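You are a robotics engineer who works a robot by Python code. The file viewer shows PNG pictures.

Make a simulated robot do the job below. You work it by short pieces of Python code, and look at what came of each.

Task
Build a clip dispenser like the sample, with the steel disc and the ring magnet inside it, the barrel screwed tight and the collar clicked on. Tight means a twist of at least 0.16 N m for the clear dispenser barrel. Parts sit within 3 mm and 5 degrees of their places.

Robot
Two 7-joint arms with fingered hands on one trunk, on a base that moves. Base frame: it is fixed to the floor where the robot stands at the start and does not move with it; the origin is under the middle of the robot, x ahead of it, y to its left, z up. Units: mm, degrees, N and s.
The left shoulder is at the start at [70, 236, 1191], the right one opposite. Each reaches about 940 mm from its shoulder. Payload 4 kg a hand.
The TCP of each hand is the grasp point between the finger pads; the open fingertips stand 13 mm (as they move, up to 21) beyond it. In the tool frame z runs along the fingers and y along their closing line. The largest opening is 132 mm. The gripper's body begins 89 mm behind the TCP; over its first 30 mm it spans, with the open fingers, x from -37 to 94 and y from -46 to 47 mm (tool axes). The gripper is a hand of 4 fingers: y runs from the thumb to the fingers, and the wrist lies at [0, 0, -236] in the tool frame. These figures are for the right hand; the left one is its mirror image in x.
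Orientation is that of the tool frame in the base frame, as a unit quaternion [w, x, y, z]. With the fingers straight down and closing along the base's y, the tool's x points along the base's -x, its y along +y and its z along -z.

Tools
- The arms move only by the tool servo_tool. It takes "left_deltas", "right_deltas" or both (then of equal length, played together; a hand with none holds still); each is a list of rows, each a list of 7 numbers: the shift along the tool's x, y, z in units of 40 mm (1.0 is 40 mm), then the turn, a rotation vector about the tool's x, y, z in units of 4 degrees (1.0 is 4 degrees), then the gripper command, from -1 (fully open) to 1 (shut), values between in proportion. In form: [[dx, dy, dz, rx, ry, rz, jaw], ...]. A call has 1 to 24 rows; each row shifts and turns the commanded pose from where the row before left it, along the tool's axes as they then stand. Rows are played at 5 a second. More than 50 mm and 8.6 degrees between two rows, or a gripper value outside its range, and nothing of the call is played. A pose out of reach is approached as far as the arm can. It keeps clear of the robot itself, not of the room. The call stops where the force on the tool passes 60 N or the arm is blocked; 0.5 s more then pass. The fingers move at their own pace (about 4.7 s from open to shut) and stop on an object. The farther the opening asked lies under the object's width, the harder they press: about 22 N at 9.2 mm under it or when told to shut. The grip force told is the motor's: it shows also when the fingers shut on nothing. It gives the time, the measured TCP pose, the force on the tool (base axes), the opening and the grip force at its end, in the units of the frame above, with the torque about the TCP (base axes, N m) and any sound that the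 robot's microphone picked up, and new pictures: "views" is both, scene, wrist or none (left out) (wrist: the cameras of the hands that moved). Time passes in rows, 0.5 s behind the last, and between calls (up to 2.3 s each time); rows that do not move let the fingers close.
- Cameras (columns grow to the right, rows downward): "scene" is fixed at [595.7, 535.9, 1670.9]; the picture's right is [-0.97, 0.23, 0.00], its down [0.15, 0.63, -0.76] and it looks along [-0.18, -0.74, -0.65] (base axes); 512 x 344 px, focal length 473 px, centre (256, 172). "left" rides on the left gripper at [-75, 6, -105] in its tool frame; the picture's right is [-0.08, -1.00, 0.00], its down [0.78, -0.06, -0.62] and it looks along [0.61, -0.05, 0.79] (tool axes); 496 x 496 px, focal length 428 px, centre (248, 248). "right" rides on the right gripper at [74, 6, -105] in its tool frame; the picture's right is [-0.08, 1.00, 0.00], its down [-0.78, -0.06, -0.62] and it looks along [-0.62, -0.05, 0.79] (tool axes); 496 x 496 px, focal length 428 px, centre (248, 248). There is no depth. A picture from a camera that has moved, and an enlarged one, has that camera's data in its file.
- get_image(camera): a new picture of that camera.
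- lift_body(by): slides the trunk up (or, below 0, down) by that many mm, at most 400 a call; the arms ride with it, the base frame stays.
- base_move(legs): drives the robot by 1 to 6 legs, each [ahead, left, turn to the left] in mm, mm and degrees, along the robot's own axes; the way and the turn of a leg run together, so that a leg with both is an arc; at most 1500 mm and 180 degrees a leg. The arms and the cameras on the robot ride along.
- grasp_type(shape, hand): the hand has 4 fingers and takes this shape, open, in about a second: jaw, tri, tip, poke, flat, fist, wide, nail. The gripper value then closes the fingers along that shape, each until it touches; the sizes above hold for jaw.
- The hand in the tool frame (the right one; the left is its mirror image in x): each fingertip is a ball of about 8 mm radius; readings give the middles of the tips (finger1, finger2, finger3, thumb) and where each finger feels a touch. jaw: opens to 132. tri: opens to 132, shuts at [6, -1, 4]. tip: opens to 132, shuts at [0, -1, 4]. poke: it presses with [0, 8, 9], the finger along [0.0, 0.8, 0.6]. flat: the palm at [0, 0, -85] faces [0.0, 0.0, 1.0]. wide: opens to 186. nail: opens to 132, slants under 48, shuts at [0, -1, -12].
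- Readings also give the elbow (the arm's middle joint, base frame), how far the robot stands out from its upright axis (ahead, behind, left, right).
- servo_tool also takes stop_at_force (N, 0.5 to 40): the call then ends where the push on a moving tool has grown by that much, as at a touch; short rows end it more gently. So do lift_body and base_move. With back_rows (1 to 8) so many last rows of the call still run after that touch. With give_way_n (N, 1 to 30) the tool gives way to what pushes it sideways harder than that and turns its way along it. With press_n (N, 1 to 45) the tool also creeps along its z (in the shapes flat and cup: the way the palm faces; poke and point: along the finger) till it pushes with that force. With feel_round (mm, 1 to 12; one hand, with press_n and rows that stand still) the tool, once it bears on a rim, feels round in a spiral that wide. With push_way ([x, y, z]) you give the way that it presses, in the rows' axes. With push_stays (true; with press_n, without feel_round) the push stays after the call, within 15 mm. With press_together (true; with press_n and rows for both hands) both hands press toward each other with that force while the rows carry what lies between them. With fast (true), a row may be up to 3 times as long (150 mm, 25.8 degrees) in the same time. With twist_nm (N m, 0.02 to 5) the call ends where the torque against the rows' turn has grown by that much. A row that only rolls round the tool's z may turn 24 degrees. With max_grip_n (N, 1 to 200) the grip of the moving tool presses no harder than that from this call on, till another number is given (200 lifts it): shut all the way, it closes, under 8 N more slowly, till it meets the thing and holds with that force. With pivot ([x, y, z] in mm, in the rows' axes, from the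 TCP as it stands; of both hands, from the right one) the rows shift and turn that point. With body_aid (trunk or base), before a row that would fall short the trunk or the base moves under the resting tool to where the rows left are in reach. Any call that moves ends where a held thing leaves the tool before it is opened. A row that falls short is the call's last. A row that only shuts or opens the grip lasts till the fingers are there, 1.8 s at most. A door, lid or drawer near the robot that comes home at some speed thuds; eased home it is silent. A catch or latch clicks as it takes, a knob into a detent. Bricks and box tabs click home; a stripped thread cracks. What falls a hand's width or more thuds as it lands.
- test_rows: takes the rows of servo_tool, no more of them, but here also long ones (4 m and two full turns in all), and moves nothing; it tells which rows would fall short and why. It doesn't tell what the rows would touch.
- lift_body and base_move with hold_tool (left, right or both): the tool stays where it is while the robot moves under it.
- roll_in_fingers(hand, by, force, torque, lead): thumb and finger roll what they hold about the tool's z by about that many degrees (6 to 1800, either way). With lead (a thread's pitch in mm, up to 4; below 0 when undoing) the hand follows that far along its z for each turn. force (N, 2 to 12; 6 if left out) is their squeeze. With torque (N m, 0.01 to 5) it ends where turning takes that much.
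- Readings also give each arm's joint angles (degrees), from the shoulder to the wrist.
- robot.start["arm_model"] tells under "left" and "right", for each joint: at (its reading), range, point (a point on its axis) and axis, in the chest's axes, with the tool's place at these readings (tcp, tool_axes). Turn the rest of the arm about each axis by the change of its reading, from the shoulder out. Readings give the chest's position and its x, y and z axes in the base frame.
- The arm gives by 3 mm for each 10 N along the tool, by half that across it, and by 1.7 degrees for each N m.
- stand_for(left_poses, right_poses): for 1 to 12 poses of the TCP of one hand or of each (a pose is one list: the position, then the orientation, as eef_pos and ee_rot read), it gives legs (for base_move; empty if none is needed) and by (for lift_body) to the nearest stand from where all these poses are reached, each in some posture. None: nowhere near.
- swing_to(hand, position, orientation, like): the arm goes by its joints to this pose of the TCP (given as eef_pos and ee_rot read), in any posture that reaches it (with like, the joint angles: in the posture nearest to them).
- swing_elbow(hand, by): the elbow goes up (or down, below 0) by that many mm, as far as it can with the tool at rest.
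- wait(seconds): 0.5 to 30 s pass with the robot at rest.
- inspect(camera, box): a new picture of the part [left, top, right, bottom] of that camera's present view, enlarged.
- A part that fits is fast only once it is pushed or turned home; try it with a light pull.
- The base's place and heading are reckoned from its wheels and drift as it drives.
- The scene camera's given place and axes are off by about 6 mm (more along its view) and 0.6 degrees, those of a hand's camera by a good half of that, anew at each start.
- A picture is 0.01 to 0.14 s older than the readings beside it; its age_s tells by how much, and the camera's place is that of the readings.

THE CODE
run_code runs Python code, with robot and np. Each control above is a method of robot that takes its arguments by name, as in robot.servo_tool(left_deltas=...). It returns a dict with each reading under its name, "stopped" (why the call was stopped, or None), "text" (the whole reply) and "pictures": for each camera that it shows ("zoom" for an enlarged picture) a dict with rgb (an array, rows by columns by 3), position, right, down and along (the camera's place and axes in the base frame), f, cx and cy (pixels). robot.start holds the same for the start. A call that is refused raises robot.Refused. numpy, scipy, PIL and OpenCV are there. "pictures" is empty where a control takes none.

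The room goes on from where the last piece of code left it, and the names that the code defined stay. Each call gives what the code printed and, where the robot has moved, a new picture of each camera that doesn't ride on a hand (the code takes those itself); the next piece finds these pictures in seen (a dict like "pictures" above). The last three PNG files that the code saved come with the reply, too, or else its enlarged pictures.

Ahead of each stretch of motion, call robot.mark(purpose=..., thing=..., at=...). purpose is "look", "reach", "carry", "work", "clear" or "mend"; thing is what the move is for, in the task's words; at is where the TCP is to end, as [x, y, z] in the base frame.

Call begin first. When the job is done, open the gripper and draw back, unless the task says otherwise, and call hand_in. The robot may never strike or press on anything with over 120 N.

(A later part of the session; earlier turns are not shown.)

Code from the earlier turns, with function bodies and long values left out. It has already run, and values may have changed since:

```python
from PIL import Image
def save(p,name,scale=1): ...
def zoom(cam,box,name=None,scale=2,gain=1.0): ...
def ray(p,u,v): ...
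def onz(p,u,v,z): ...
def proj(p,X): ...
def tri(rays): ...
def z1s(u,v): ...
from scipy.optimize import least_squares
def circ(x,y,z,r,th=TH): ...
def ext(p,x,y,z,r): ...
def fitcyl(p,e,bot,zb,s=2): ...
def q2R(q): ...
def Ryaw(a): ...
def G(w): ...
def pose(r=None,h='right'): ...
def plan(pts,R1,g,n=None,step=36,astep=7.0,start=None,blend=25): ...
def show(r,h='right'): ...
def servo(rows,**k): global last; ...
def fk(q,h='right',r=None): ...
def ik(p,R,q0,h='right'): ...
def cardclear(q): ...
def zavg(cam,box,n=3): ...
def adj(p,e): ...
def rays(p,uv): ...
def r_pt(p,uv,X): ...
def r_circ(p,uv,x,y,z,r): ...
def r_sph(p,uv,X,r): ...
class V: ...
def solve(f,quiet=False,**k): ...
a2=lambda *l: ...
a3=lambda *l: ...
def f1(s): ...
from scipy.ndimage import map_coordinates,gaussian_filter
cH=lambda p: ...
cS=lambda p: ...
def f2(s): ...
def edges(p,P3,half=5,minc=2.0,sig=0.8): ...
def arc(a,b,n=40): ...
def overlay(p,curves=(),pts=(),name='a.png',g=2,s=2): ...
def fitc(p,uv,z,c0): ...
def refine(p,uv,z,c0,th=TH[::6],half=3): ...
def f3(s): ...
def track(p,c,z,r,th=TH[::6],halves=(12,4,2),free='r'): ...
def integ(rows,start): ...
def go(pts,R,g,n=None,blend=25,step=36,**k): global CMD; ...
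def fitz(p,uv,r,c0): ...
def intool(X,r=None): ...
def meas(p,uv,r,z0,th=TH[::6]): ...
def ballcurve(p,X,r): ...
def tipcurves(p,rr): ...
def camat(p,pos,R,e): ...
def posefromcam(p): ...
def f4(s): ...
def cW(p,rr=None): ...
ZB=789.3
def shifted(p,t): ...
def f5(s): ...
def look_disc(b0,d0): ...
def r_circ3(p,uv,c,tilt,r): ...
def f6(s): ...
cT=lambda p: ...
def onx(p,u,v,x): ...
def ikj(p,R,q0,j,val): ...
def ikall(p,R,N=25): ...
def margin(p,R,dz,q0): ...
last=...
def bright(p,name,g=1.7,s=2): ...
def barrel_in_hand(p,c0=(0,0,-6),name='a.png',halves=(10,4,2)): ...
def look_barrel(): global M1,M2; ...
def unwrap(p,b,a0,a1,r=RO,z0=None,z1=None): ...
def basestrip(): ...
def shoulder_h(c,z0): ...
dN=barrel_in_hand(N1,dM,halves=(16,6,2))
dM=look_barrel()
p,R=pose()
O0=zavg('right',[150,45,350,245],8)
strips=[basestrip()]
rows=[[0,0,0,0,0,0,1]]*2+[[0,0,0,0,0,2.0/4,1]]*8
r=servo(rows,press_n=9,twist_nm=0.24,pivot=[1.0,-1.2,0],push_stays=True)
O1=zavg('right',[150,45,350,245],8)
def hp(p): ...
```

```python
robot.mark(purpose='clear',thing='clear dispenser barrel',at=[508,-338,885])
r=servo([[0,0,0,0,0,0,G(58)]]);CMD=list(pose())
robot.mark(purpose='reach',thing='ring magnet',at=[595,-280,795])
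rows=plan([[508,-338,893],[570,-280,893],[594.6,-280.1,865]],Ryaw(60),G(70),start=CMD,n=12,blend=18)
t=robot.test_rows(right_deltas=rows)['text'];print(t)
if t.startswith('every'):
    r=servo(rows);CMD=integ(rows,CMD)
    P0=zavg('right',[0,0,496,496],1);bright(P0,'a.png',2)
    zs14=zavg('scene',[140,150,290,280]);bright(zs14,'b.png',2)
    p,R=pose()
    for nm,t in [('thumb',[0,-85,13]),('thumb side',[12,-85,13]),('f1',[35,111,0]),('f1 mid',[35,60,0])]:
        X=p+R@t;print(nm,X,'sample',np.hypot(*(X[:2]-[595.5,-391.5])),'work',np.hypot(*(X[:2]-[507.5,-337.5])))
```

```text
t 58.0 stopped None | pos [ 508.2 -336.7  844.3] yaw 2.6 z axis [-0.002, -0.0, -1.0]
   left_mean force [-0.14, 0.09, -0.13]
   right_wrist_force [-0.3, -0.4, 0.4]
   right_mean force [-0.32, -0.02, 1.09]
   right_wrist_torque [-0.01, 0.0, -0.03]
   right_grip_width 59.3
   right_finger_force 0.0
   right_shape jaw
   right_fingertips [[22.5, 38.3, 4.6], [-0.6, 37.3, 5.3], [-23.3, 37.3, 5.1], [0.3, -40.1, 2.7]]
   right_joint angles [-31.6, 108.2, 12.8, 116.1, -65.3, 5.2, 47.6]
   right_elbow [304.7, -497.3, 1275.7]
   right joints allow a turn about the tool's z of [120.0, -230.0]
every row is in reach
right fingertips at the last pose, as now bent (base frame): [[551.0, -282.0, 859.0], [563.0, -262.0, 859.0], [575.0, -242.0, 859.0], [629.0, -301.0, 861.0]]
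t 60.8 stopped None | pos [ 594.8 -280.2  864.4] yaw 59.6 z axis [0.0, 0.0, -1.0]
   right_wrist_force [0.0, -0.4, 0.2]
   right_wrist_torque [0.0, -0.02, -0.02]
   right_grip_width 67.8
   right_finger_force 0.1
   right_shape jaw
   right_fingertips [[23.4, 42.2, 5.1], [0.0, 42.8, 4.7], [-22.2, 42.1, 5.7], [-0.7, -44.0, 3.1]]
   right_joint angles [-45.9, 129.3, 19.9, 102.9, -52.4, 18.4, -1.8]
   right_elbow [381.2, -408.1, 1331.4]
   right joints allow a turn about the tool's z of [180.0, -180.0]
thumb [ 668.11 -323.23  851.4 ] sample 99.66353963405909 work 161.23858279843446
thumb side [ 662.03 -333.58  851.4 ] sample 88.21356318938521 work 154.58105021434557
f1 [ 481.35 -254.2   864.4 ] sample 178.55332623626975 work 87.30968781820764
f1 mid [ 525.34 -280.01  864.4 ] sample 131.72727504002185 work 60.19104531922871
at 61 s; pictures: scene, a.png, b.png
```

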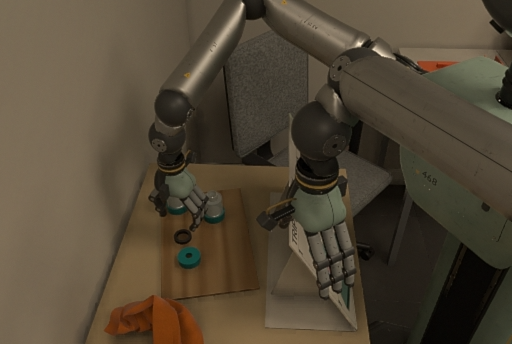

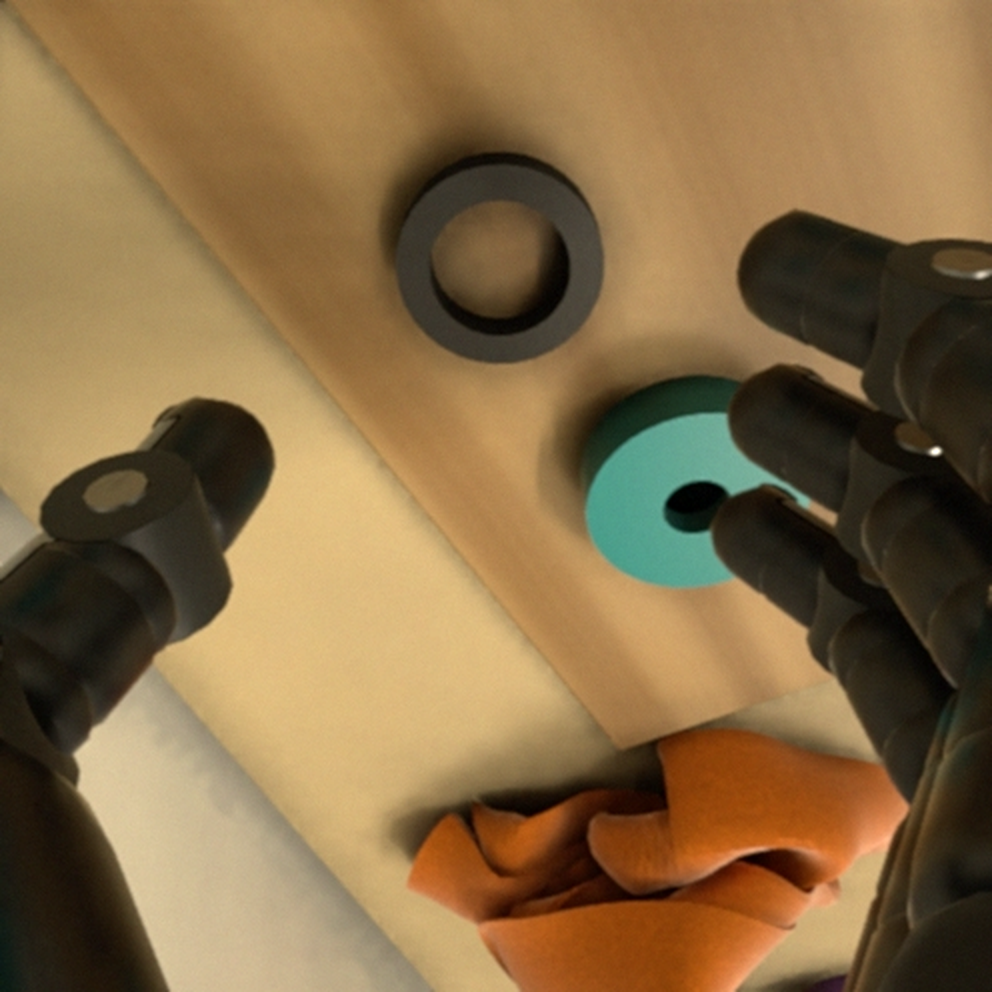

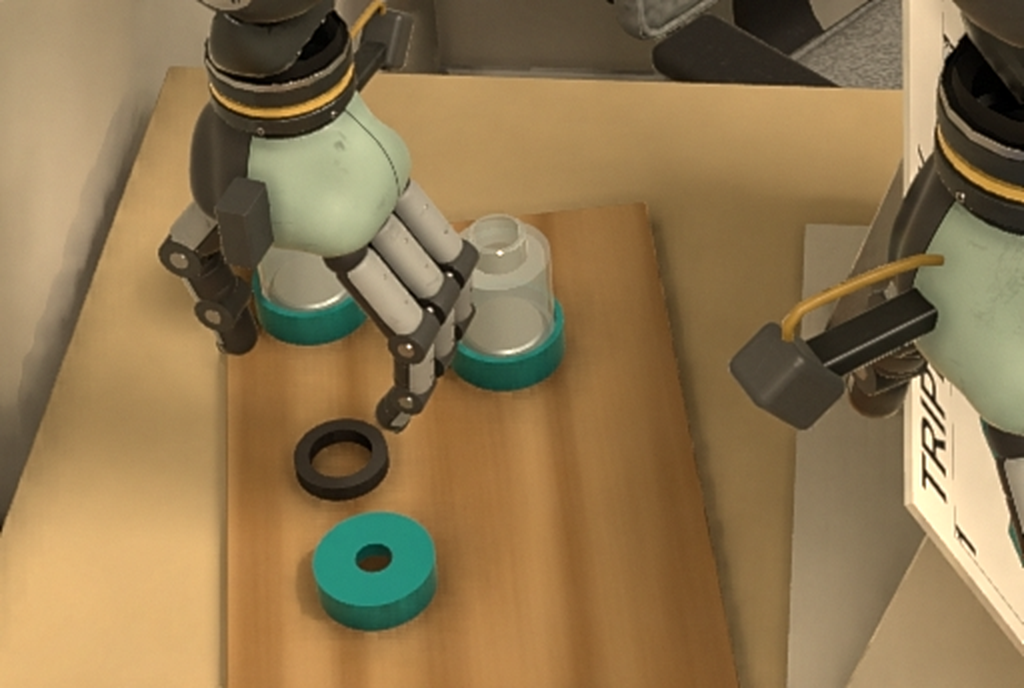

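```python
rP=last;P1=zavg('right',[180,60,320,200]);P2=zavg('right',[275,170,415,310])
c=fitc(cW(P0),a2(397,262,604,262,500,164,500,363),ZB+8.4,[595,-280,22]);ro,E,m=track(cW(P1),c,ZB+8.4,c[2],halves=(4,2));print('ring outer',ro,m)
c=fitc(cW(P0),a2(431,265,570,265,500,199,500,335),ZB+8.4,[595,-280,15]);ri,E2,m=track(cW(P1),c,ZB+8.4,c[2],halves=(4,2));print('ring inner',ri,m)
print('ring bottom z',least_squares(lambda v:r_circ(cW(P0),a2(500,318),ri[0],ri[1],v[0],ri[3]),[ZB]).x)
c=fitc(cW(P0),a2(585,510,690,588,700,413,620,445,610,560),ZB+17,[588,-206,27]);co,E3,m=track(cW(P2),c,ZB+17,c[2],arc(-110,65),halves=(4,2));print('collar',co,m)
print(posefromcam(P1)[0])
last=robot.grasp_type(shape='nail',hand='right');show(last)
r=go([[ro[0],ro[1],825]],None,G(56),n=12)
Q0=zavg('right',[0,0,496,496],1);overlay(cW(Q0),tipcurves(cW(Q0),last),[],'a.png',2)
zs15=zavg('scene',[140,180,240,262]);bright(zs15,'b.png',2.2)
```

```text
ring outer [ 594.5  -279.31  797.7    21.95] 0.032
ring inner [ 594.51 -279.3   797.7    14.88] 0.025
ring bottom z [789.01]
collar [ 587.41 -205.15  806.3    27.09] 0.023
[ 594.6  -280.94  866.  ]
t 61.7 stopped None | pos [ 594.6 -280.3  864.5] yaw 59.5 z axis [0.001, -0.0017, -1.0]
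   right_wrist_force [0.5, 0.3, -0.6]
   right_wrist_torque [-0.01, 0.0, -0.03]
   right_grip_width 131.1
   right_finger_force 0.0
   right_shape nail
   right_fingertips [[22.6, 100.1, -11.0], [-0.5, 73.0, 5.1], [-23.3, 100.5, -9.9], [0.7, -73.2, 5.4]]
   right_joint angles [-45.9, 129.3, 19.9, 103.0, -52.4, 18.4, -1.7]
   right_elbow [381.6, -407.9, 1329.0]
t 64.6 stopped None | pos [ 594.9 -280.1  825.4] yaw 59.5 z axis [0.001, -0.0017, -1.0]
   right_wrist_force [-0.4, -0.6, -0.7]
   right_wrist_torque [-0.01, -0.01, -0.04]
   right_grip_width 55.1
   right_finger_force 0.2
   right_shape nail
   right_fingertips [[23.2, 102.4, -11.3], [-0.5, 34.6, -6.1], [-23.3, 100.5, -9.9], [0.1, -38.1, -7.3]]
   right_joint angles [-52.0, 129.7, 20.3, 101.5, -48.2, 15.5, -1.1]
   right_elbow [395.0, -406.0, 1310.7]
   right joints allow a turn about the tool's z of [180.0, -180.0]
cmd [ 594.5  -279.31  825.  ]
at 65 s; pictures: scene, a.png, b.png
```

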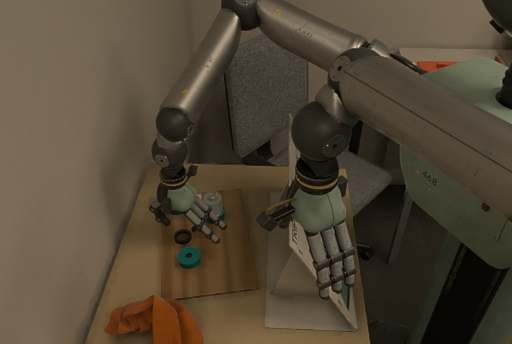

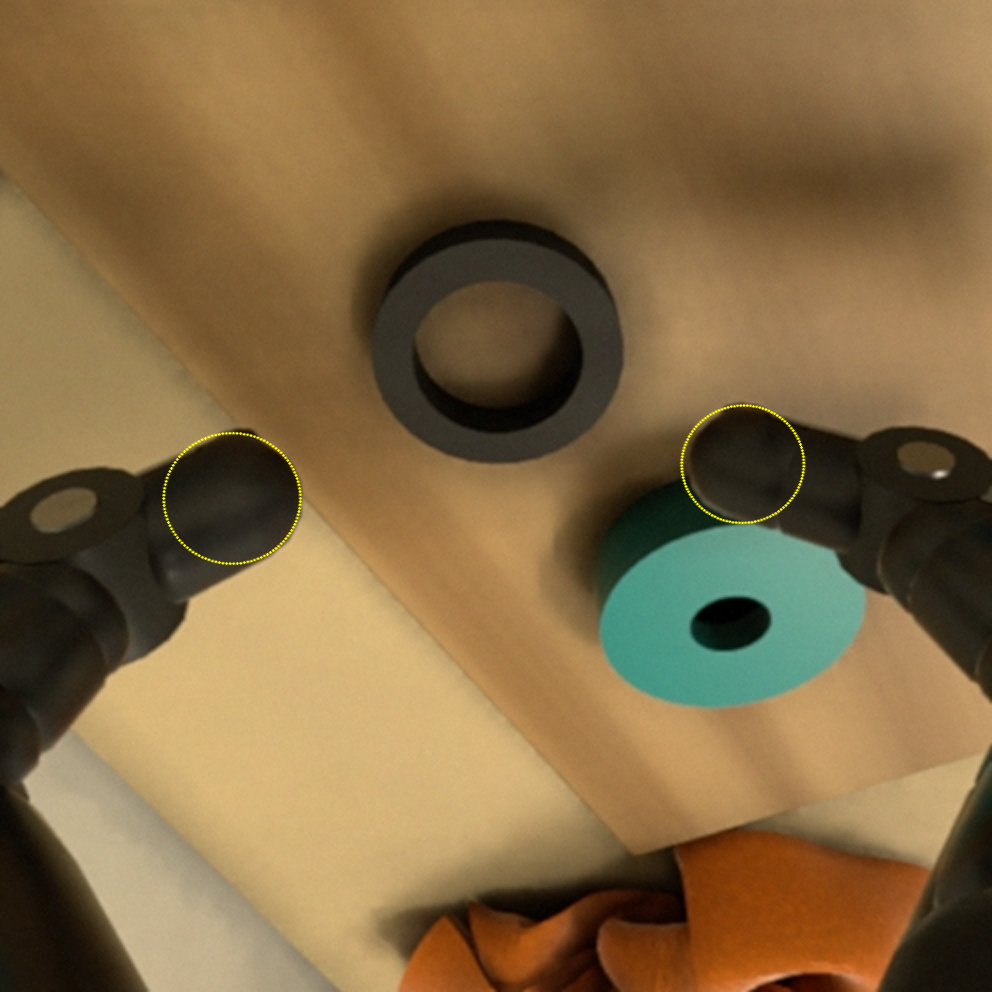

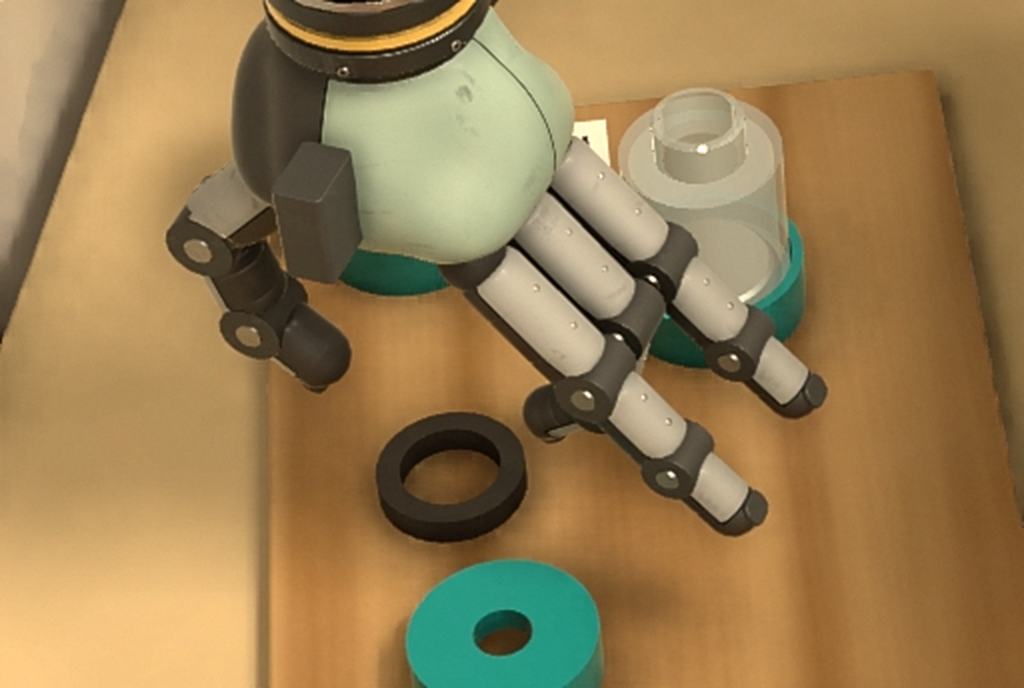

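```python
RR,RRI,HR=21.95,14.88,8.5
d,E,m=meas(cW(Q0),a2(373,350,624,350,498,238,498,463),RR,798);print(d,m,intool(d))
c=fitc(cW(Q0),E,797.7,[595,-280,22]);print(c)
print('thumb joint',onx(cT(Q0),63/2,510/2,10),'finger joint',onx(cT(Q0),925/2,460/2,9))
off=np.r_[(c[:2]+d[:2])/2-pose()[0][:2],0];tgt=CMD[0]+off*0.7+CMD[1]@[0,1,0];print(off,tgt)
r=go([[tgt[0],tgt[1],795]],None,G(52),n=5)
Q1=zavg('right',[80,70,420,410]);overlay(cW(Q1),tipcurves(cW(Q1),last),[],'a.png',2.4)
d,E,m=track(cW(Q1),c,797.7,RR,[arc(-30,150,40)],halves=(14,5,2),free='z');print(d,m,intool(d))
zs16=zavg('scene',[150,205,220,258]);bright(zs16,'b.png',2.4)
```

```text
[ 594.93 -279.9   797.67] 0.024 [-0.21  0.12 27.73]
[ 594.92 -279.91   21.94]
thumb joint [ 10.   -53.96 -20.59] finger joint [  9.    52.4  -20.22]
[0.03 0.19 0.  ] [ 593.65 -278.67  825.  ]
t 66.1 stopped None | pos [ 593.5 -279.   793.5] yaw 59.5 z axis [0.001, -0.0017, -1.0]
   right_wrist_force [0.3, -0.1, 0.2]
   right_wrist_torque [-0.01, 0.04, -0.04]
   right_grip_width 51.7
   right_finger_force 0.1
   right_shape nail
   right_fingertips [[22.6, 102.7, -13.0], [0.4, 33.3, -8.8], [-22.2, 103.2, -13.4], [0.4, -36.3, -9.0]]
   right_joint angles [-57.1, 130.3, 20.8, 100.0, -44.8, 13.4, -0.7]
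   right_elbow [403.6, -396.9, 1294.5]
   right joints allow a turn about the tool's z of [180.0, -180.0]
cmd [ 593.65 -278.67  795.  ]
[ 594.85 -279.9   797.47   21.95] 0.024 [ 0.09 -1.63 -3.97]
at 66 s; pictures: scene, a.png, b.png
```

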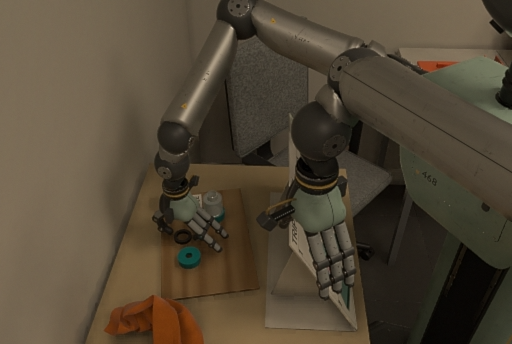

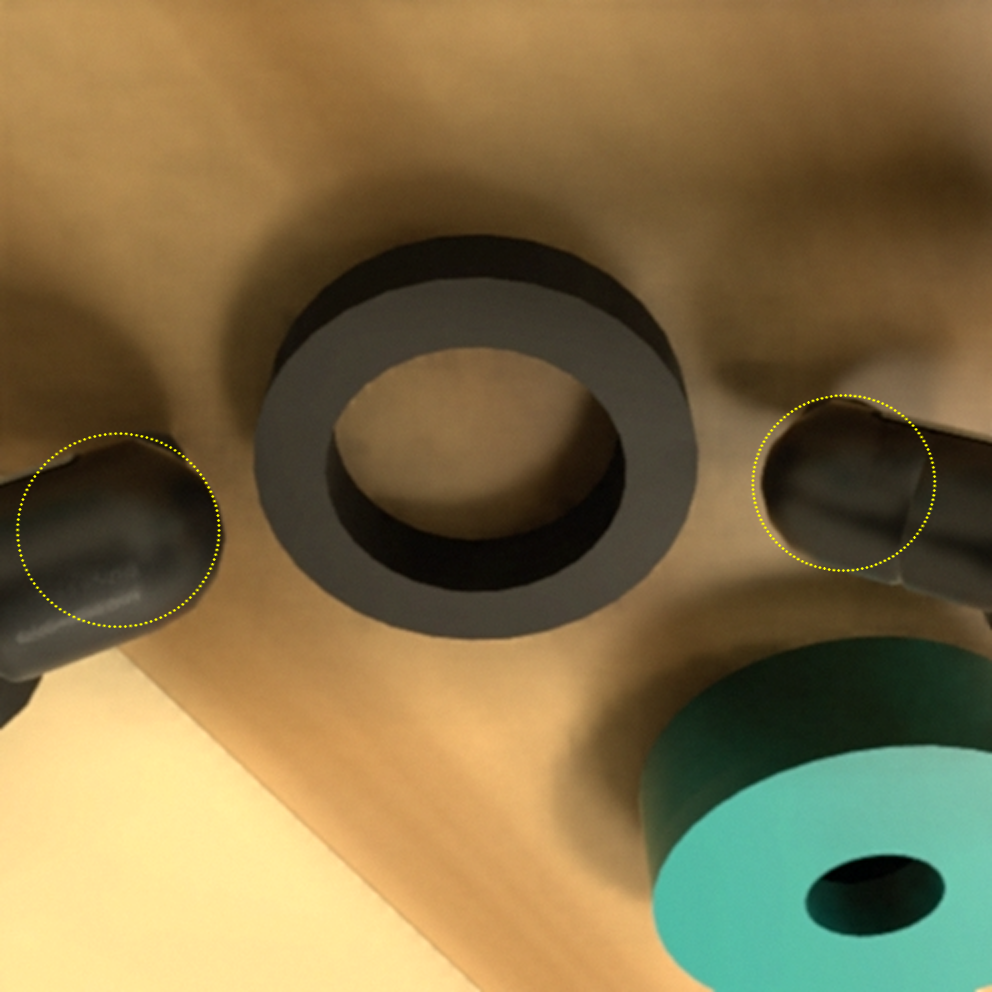

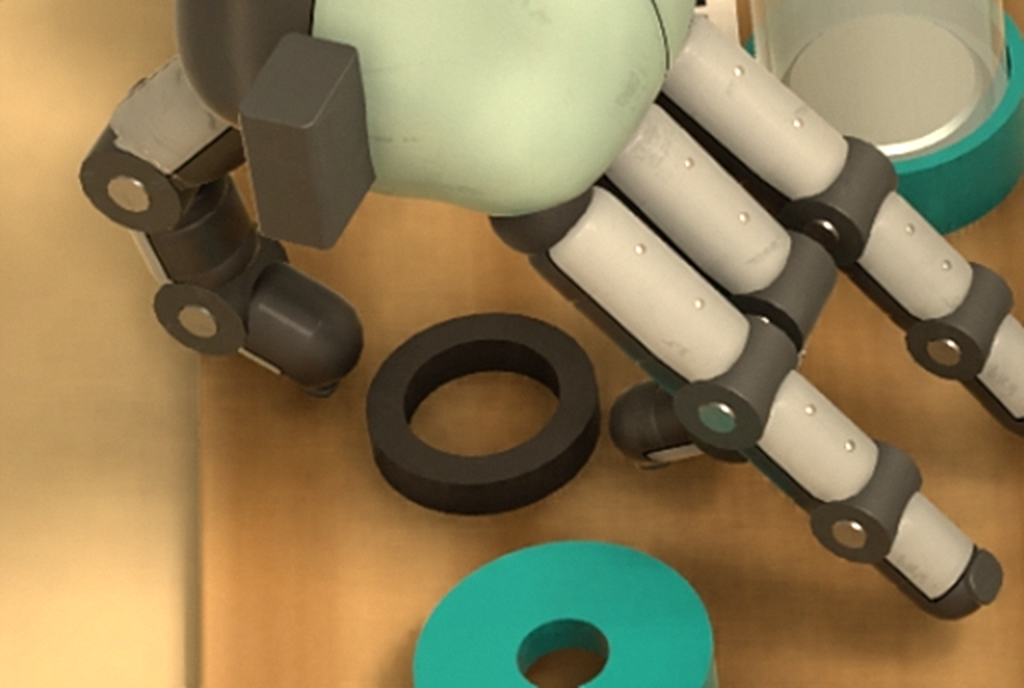

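```python
r=servo([[0,0,0,0,0,0,G(52)]]*3,press_n=3)
r=servo([[0,0,0,0,0,0,1]]*3,press_n=3,max_grip_n=6)
def look_ring(c):
    global Q2,zs17
    Q2=zavg('right',[80,70,420,410]);d,E,m=track(cW(Q2),c,c[2],RR,[arc(10,110,30),arc(200,280,20)],halves=(14,5,2),free='z');print('ring',d,m,len(E),intool(d))
    overlay(cW(Q2),tipcurves(cW(Q2),last),[E],'a.png',2.6)
    zs17=zavg('scene',[150,205,220,258]);bright(zs17,'b.png',2.4);return d
dR=look_ring(d)
```

```text
t 67.2 stopped None | pos [ 593.6 -279.2  790.5] yaw 59.5 z axis [0.001, -0.0017, -1.0]
   left_mean force [-0.12, -0.2, 0.11]
   right_wrist_force [-0.2, 0.3, 0.8]
   right_mean force [0.28, -0.15, -0.1]
   right_wrist_torque [0.01, 0.0, -0.01]
   right_grip_width 51.8
   right_finger_force 0.1
   right_shape nail
   right_fingertips [[22.6, 102.7, -13.0], [0.4, 33.3, -8.8], [-23.0, 102.8, -11.7], [0.8, -35.9, -10.2]]
   right_joint angles [-57.6, 130.4, 20.9, 99.7, -44.5, 13.3, -0.6]
   right_elbow [408.5, -396.4, 1293.8]
   right joints allow a turn about the tool's z of [180.0, -180.0]
t 69.5 stopped None | pos [ 594.7 -279.2  791. ] yaw 59.5 z axis [-0.0065, 0.0032, -1.0]
   left_mean force [0.24, 0.16, 0.38]
   right_wrist_force [-0.5, 0.3, 5.6]
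   right_mean force [-0.45, -0.1, 4.03]
   right_wrist_torque [0.15, 0.14, 0.0]
   right_grip_width 35.2
   right_finger_force 4.9
   right_shape nail
   right_fingertips [[22.9, 91.3, -2.6], [0.0, 24.9, -11.2], [-22.6, 90.9, -2.7], [0.1, -29.2, -12.1]]
   right_touch [[23.0, 91.0, 4.2], [-1.9, 19.2, -4.4], [-23.2, 90.6, 4.0], [1.5, -23.5, -5.3]]
   right_joint angles [-57.6, 130.4, 20.9, 99.4, -44.5, 13.8, -0.9]
   right_elbow [408.5, -396.4, 1293.8]
   right joints allow a turn about the tool's z of [180.0, -180.0]
ring [ 595.8  -280.34  797.24   21.95] 0.036 50 [ 0.43 -1.48 -6.25]
at 70 s; pictures: scene, a.png, b.png
```

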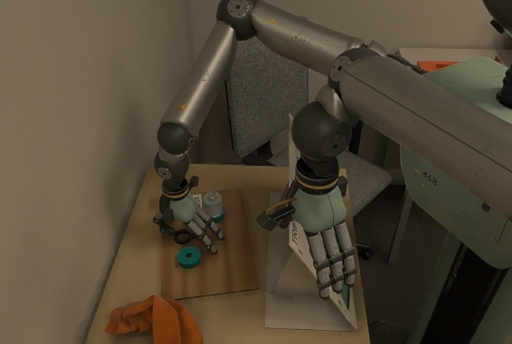

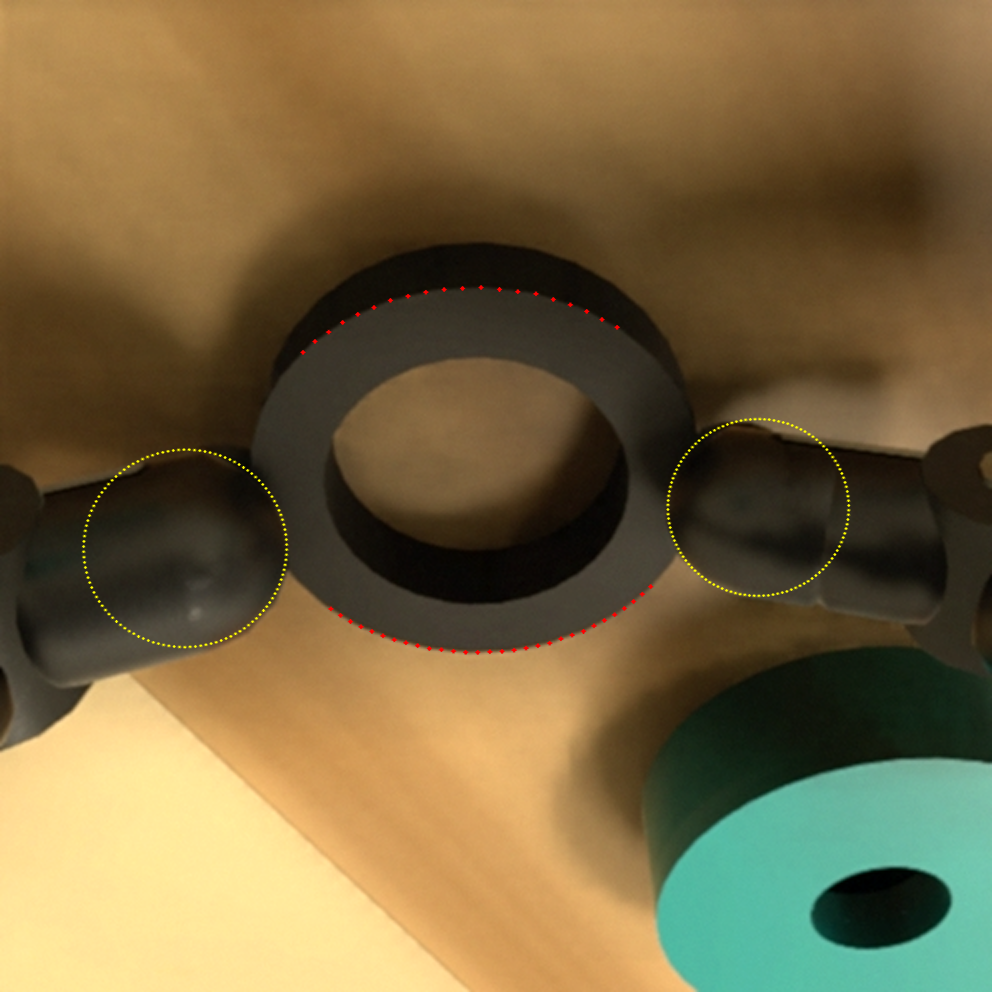

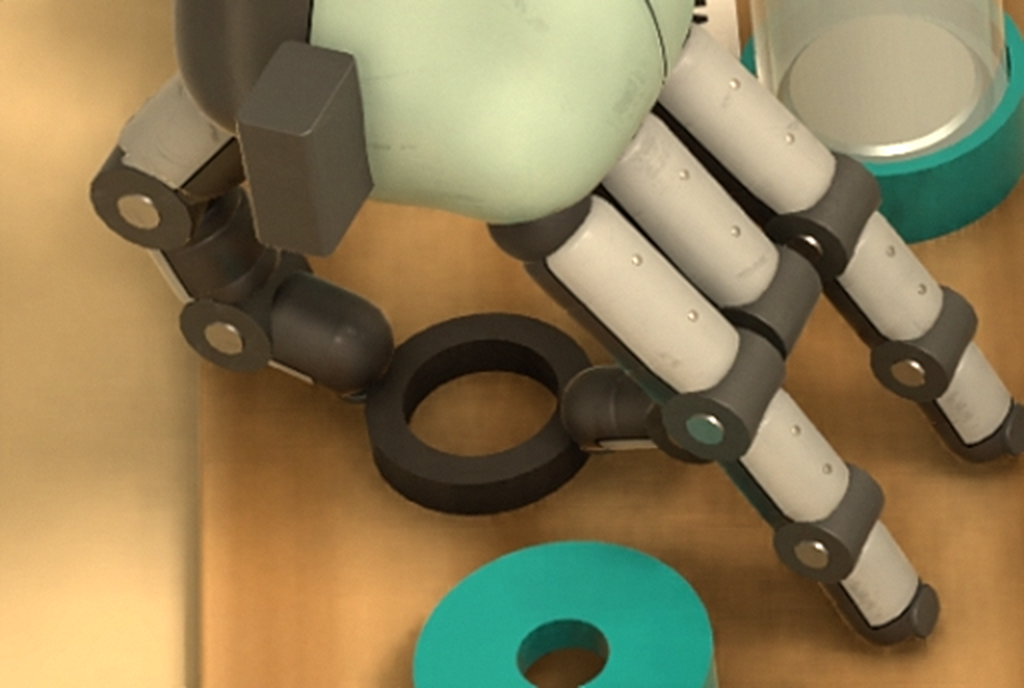

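```python
T1=zavg('right',[70,185,220,335],6);bright(T1,'a.png',5)
T2=zavg('right',[280,180,430,330],6);bright(T2,'b.png',5)
T3=zavg('scene',[158,218,208,251],8);bright(T3,'c.png',4.5,3)
```

```text
at 70 s; pictures: a.png, b.png, c.png
```

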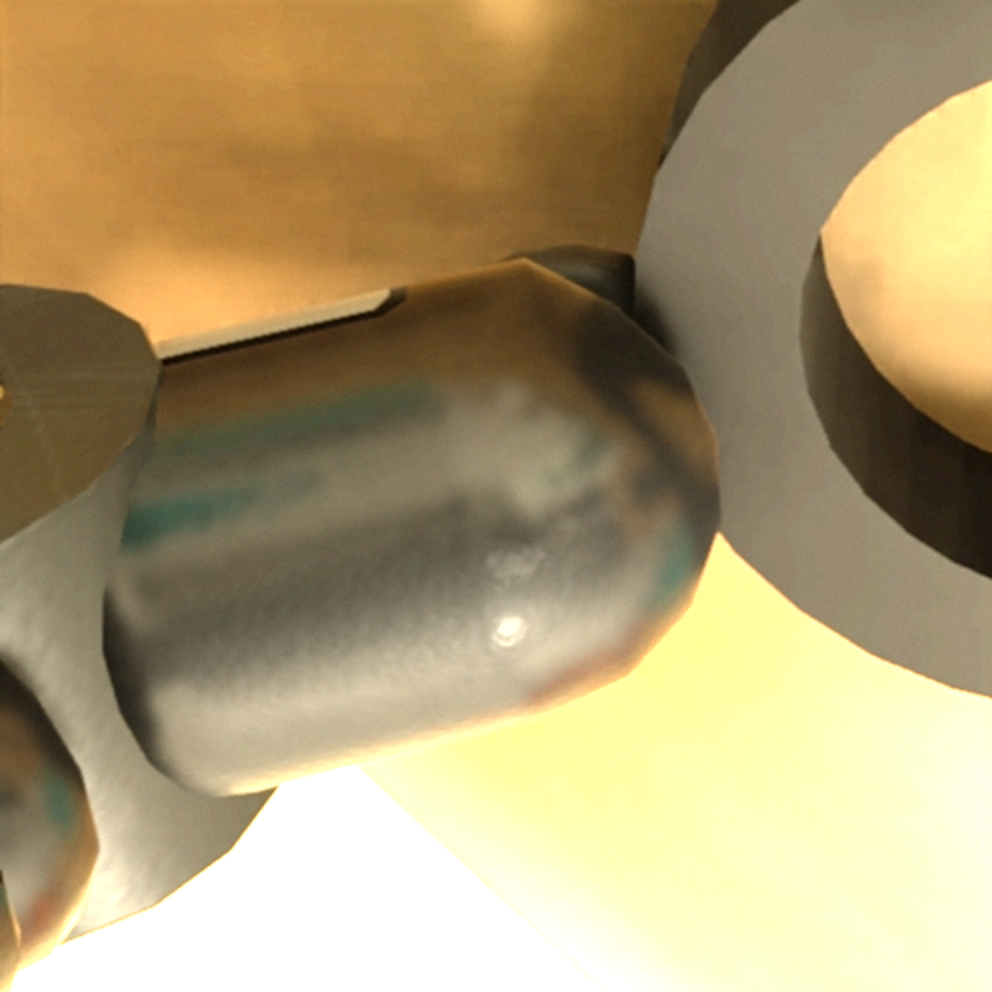

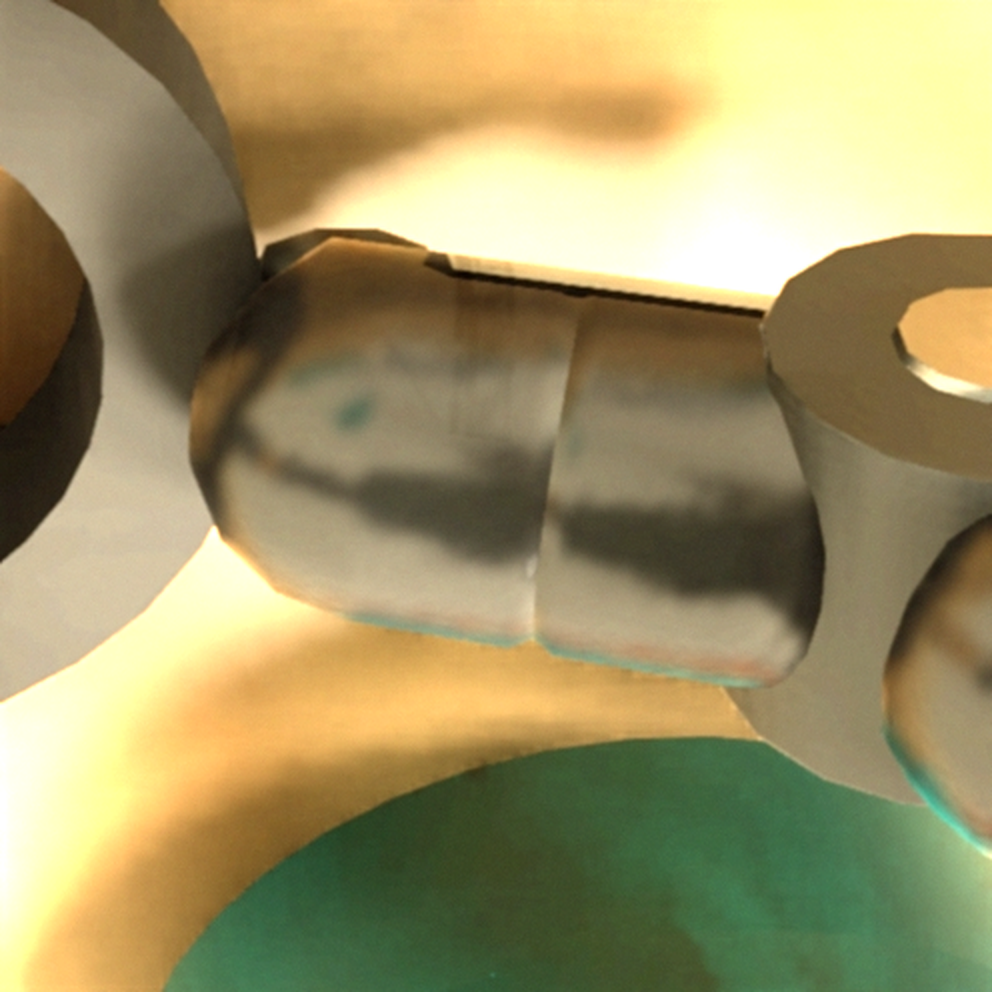

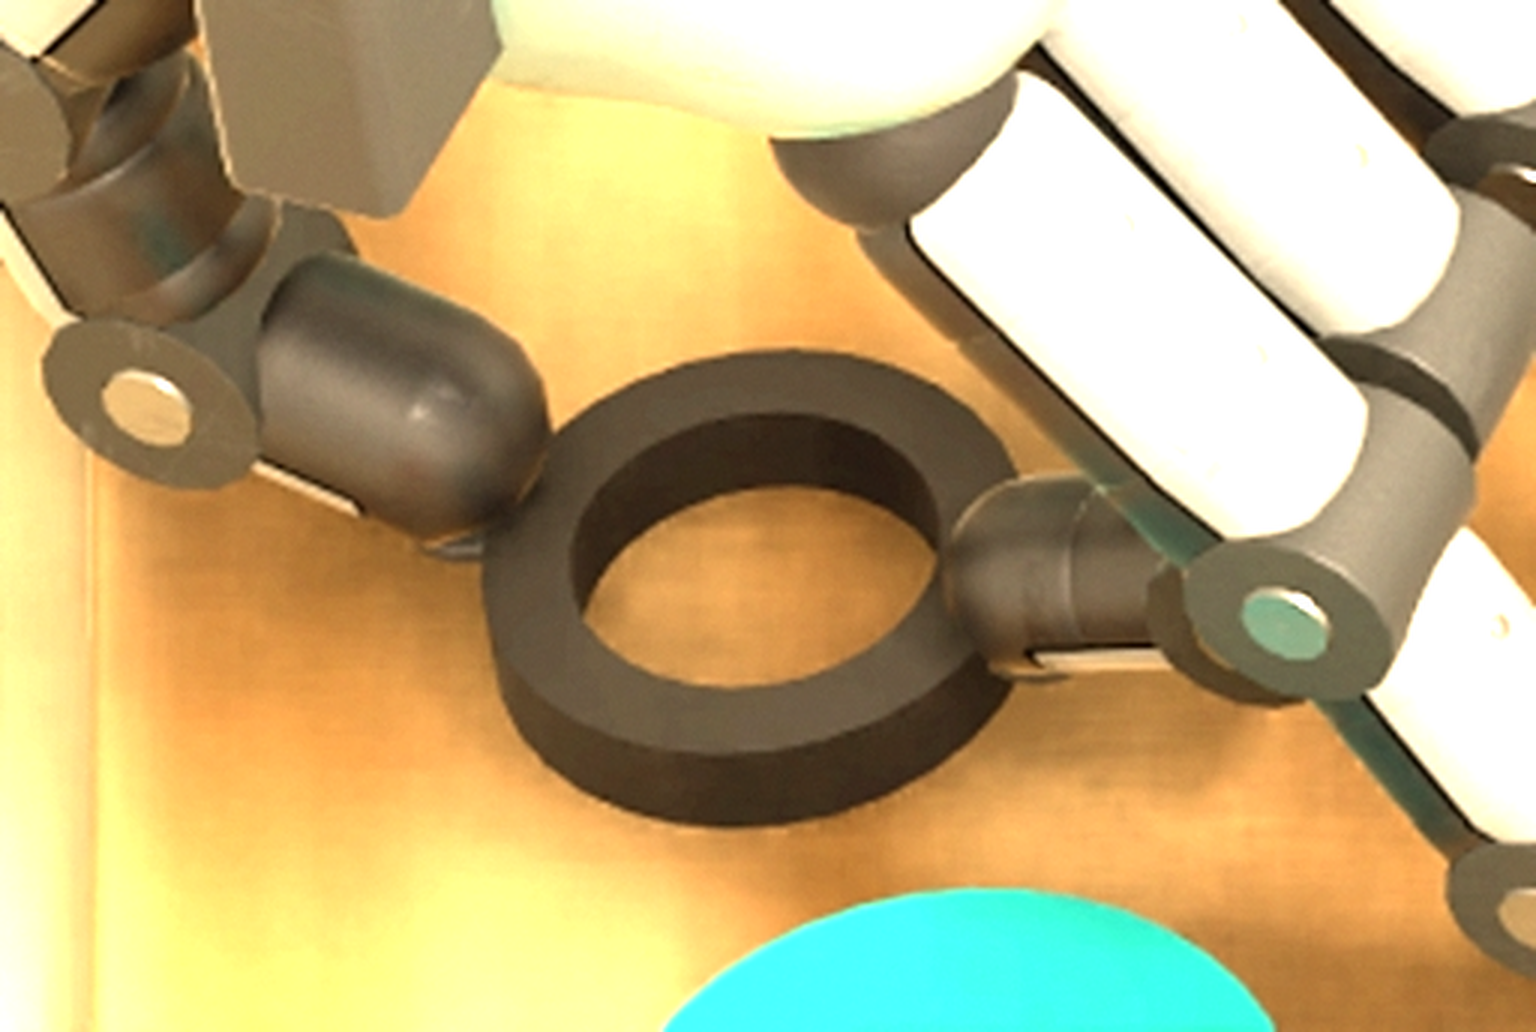

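```python
robot.mark(purpose='carry',thing='ring magnet',at=[507,-338,855])
r=servo([[0,0,-a/40,0,0,0,1] for a in (4,8,8,8,8)])
p,R=pose();dR=look_ring(p+R@[.43,-1.48,-6.25])
zs18=zavg('scene',[140,180,240,262]);bright(zs18,'b.png',2.2)
```

```text
t 70.9 stopped None | pos [ 593.4 -278.8  826. ] yaw 59.3 z axis [0.0027, -0.0007, -1.0]
   right_wrist_force [-0.3, -0.1, -0.7]
   right_wrist_torque [0.01, -0.01, 0.03]
   right_grip_width 34.2
   right_finger_force 5.6
   right_shape nail
   right_fingertips [[22.0, 78.4, 3.2], [-0.4, 24.8, -10.2], [-23.5, 77.7, 3.3], [0.1, -29.2, -12.1]]
   right_touch [None, [-1.3, 20.4, -3.3], None, [1.3, -21.5, -4.4]]
   right_joint angles [-51.9, 129.8, 20.0, 101.8, -47.8, 15.4, -0.8]
   right_elbow [394.3, -402.7, 1312.4]
   right joints allow a turn about the tool's z of [180.0, -180.0]
ring [ 594.42 -279.88  831.5    21.95] 0.079 49 [ 0.4  -1.45 -5.5 ]
at 71 s; pictures: scene, a.png, b.png
```

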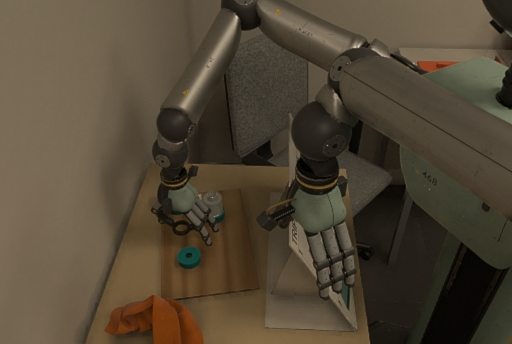

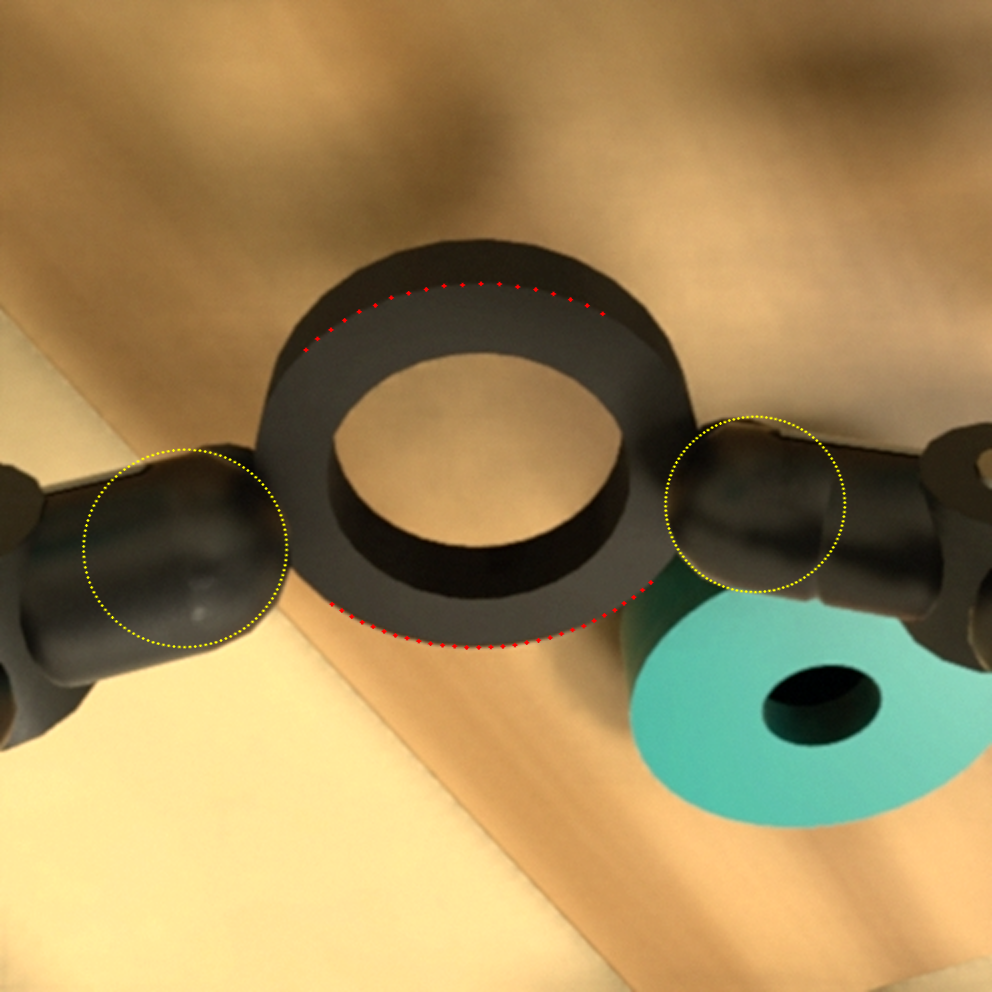

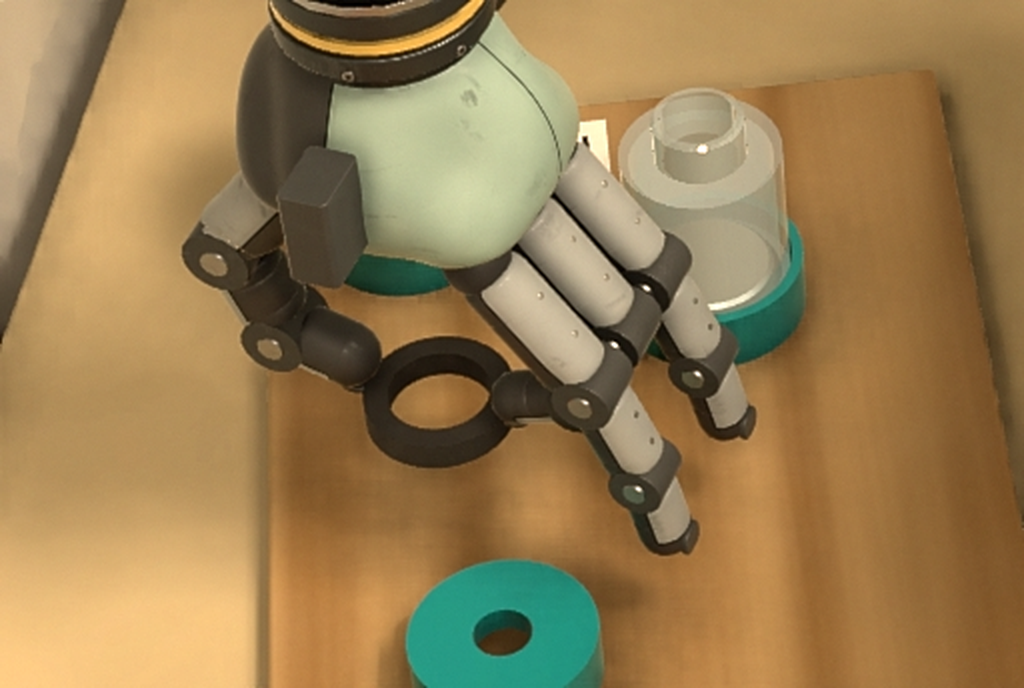

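```python
print(robot.test_rows(right_deltas=[[0,0,0,0,0,0,1]])['text'])
CMD=list(pose());R1=Ryaw(85)
tgt=np.array([507.3,-337.4,0])-R1@np.array([.4,-1.45,0])
rows=plan([[592,-280,884],[tgt[0],tgt[1],884],[tgt[0],tgt[1],873.5]],R1,G(26),start=CMD,n=14,blend=25)
t=robot.test_rows(right_deltas=rows)['text'];print(t)
if t.startswith('every'):
    r=servo(rows);CMD=integ(rows,CMD);rU=r
    p,R=pose();dR=look_ring(p+R@[.4,-1.45,-5.5]);U1=Q2;bright(U1,'a.png',2.4)
    zs19=zavg('scene',[180,165,250,226]);bright(zs19,'b.png',2.2,3)
```

```text
every row is in reach
right fingertips at the last pose, as now bent (base frame): [[515.0, -260.0, 823.0], [572.0, -267.0, 836.0], [538.0, -220.0, 823.0], [619.0, -294.0, 838.0]]
every row is in reach
right fingertips at the last pose, as now bent (base frame): [[427.0, -355.0, 870.0], [482.0, -336.0, 883.0], [431.0, -309.0, 870.0], [536.0, -340.0, 885.0]]
t 74.2 stopped None | pos [ 505.3 -338.5  874. ] yaw 85.2 z axis [-0.0028, 0.0001, -1.0]
   right_wrist_force [-0.5, -0.3, -0.6]
   right_wrist_torque [0.0, 0.03, -0.03]
   right_grip_width 34.2
   right_finger_force 5.6
   right_shape nail
   right_fingertips [[22.0, 78.4, 3.2], [-0.4, 24.8, -10.2], [-23.5, 77.7, 3.3], [0.1, -29.2, -12.1]]
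   right_touch [None, [-0.5, 20.2, -2.7], None, [2.7, -21.6, -3.9]]
   right_joint angles [-21.4, 118.0, -0.3, 118.8, -57.0, 11.8, -31.7]
   right_elbow [300.5, -479.2, 1334.9]
   right joints allow a turn about the tool's z of [210.0, -150.0]
ring [ 506.63 -339.34  879.88   21.95] 0.044 45 [ 0.73 -1.37 -5.89]
at 74 s; pictures: scene, a.png, b.png
```

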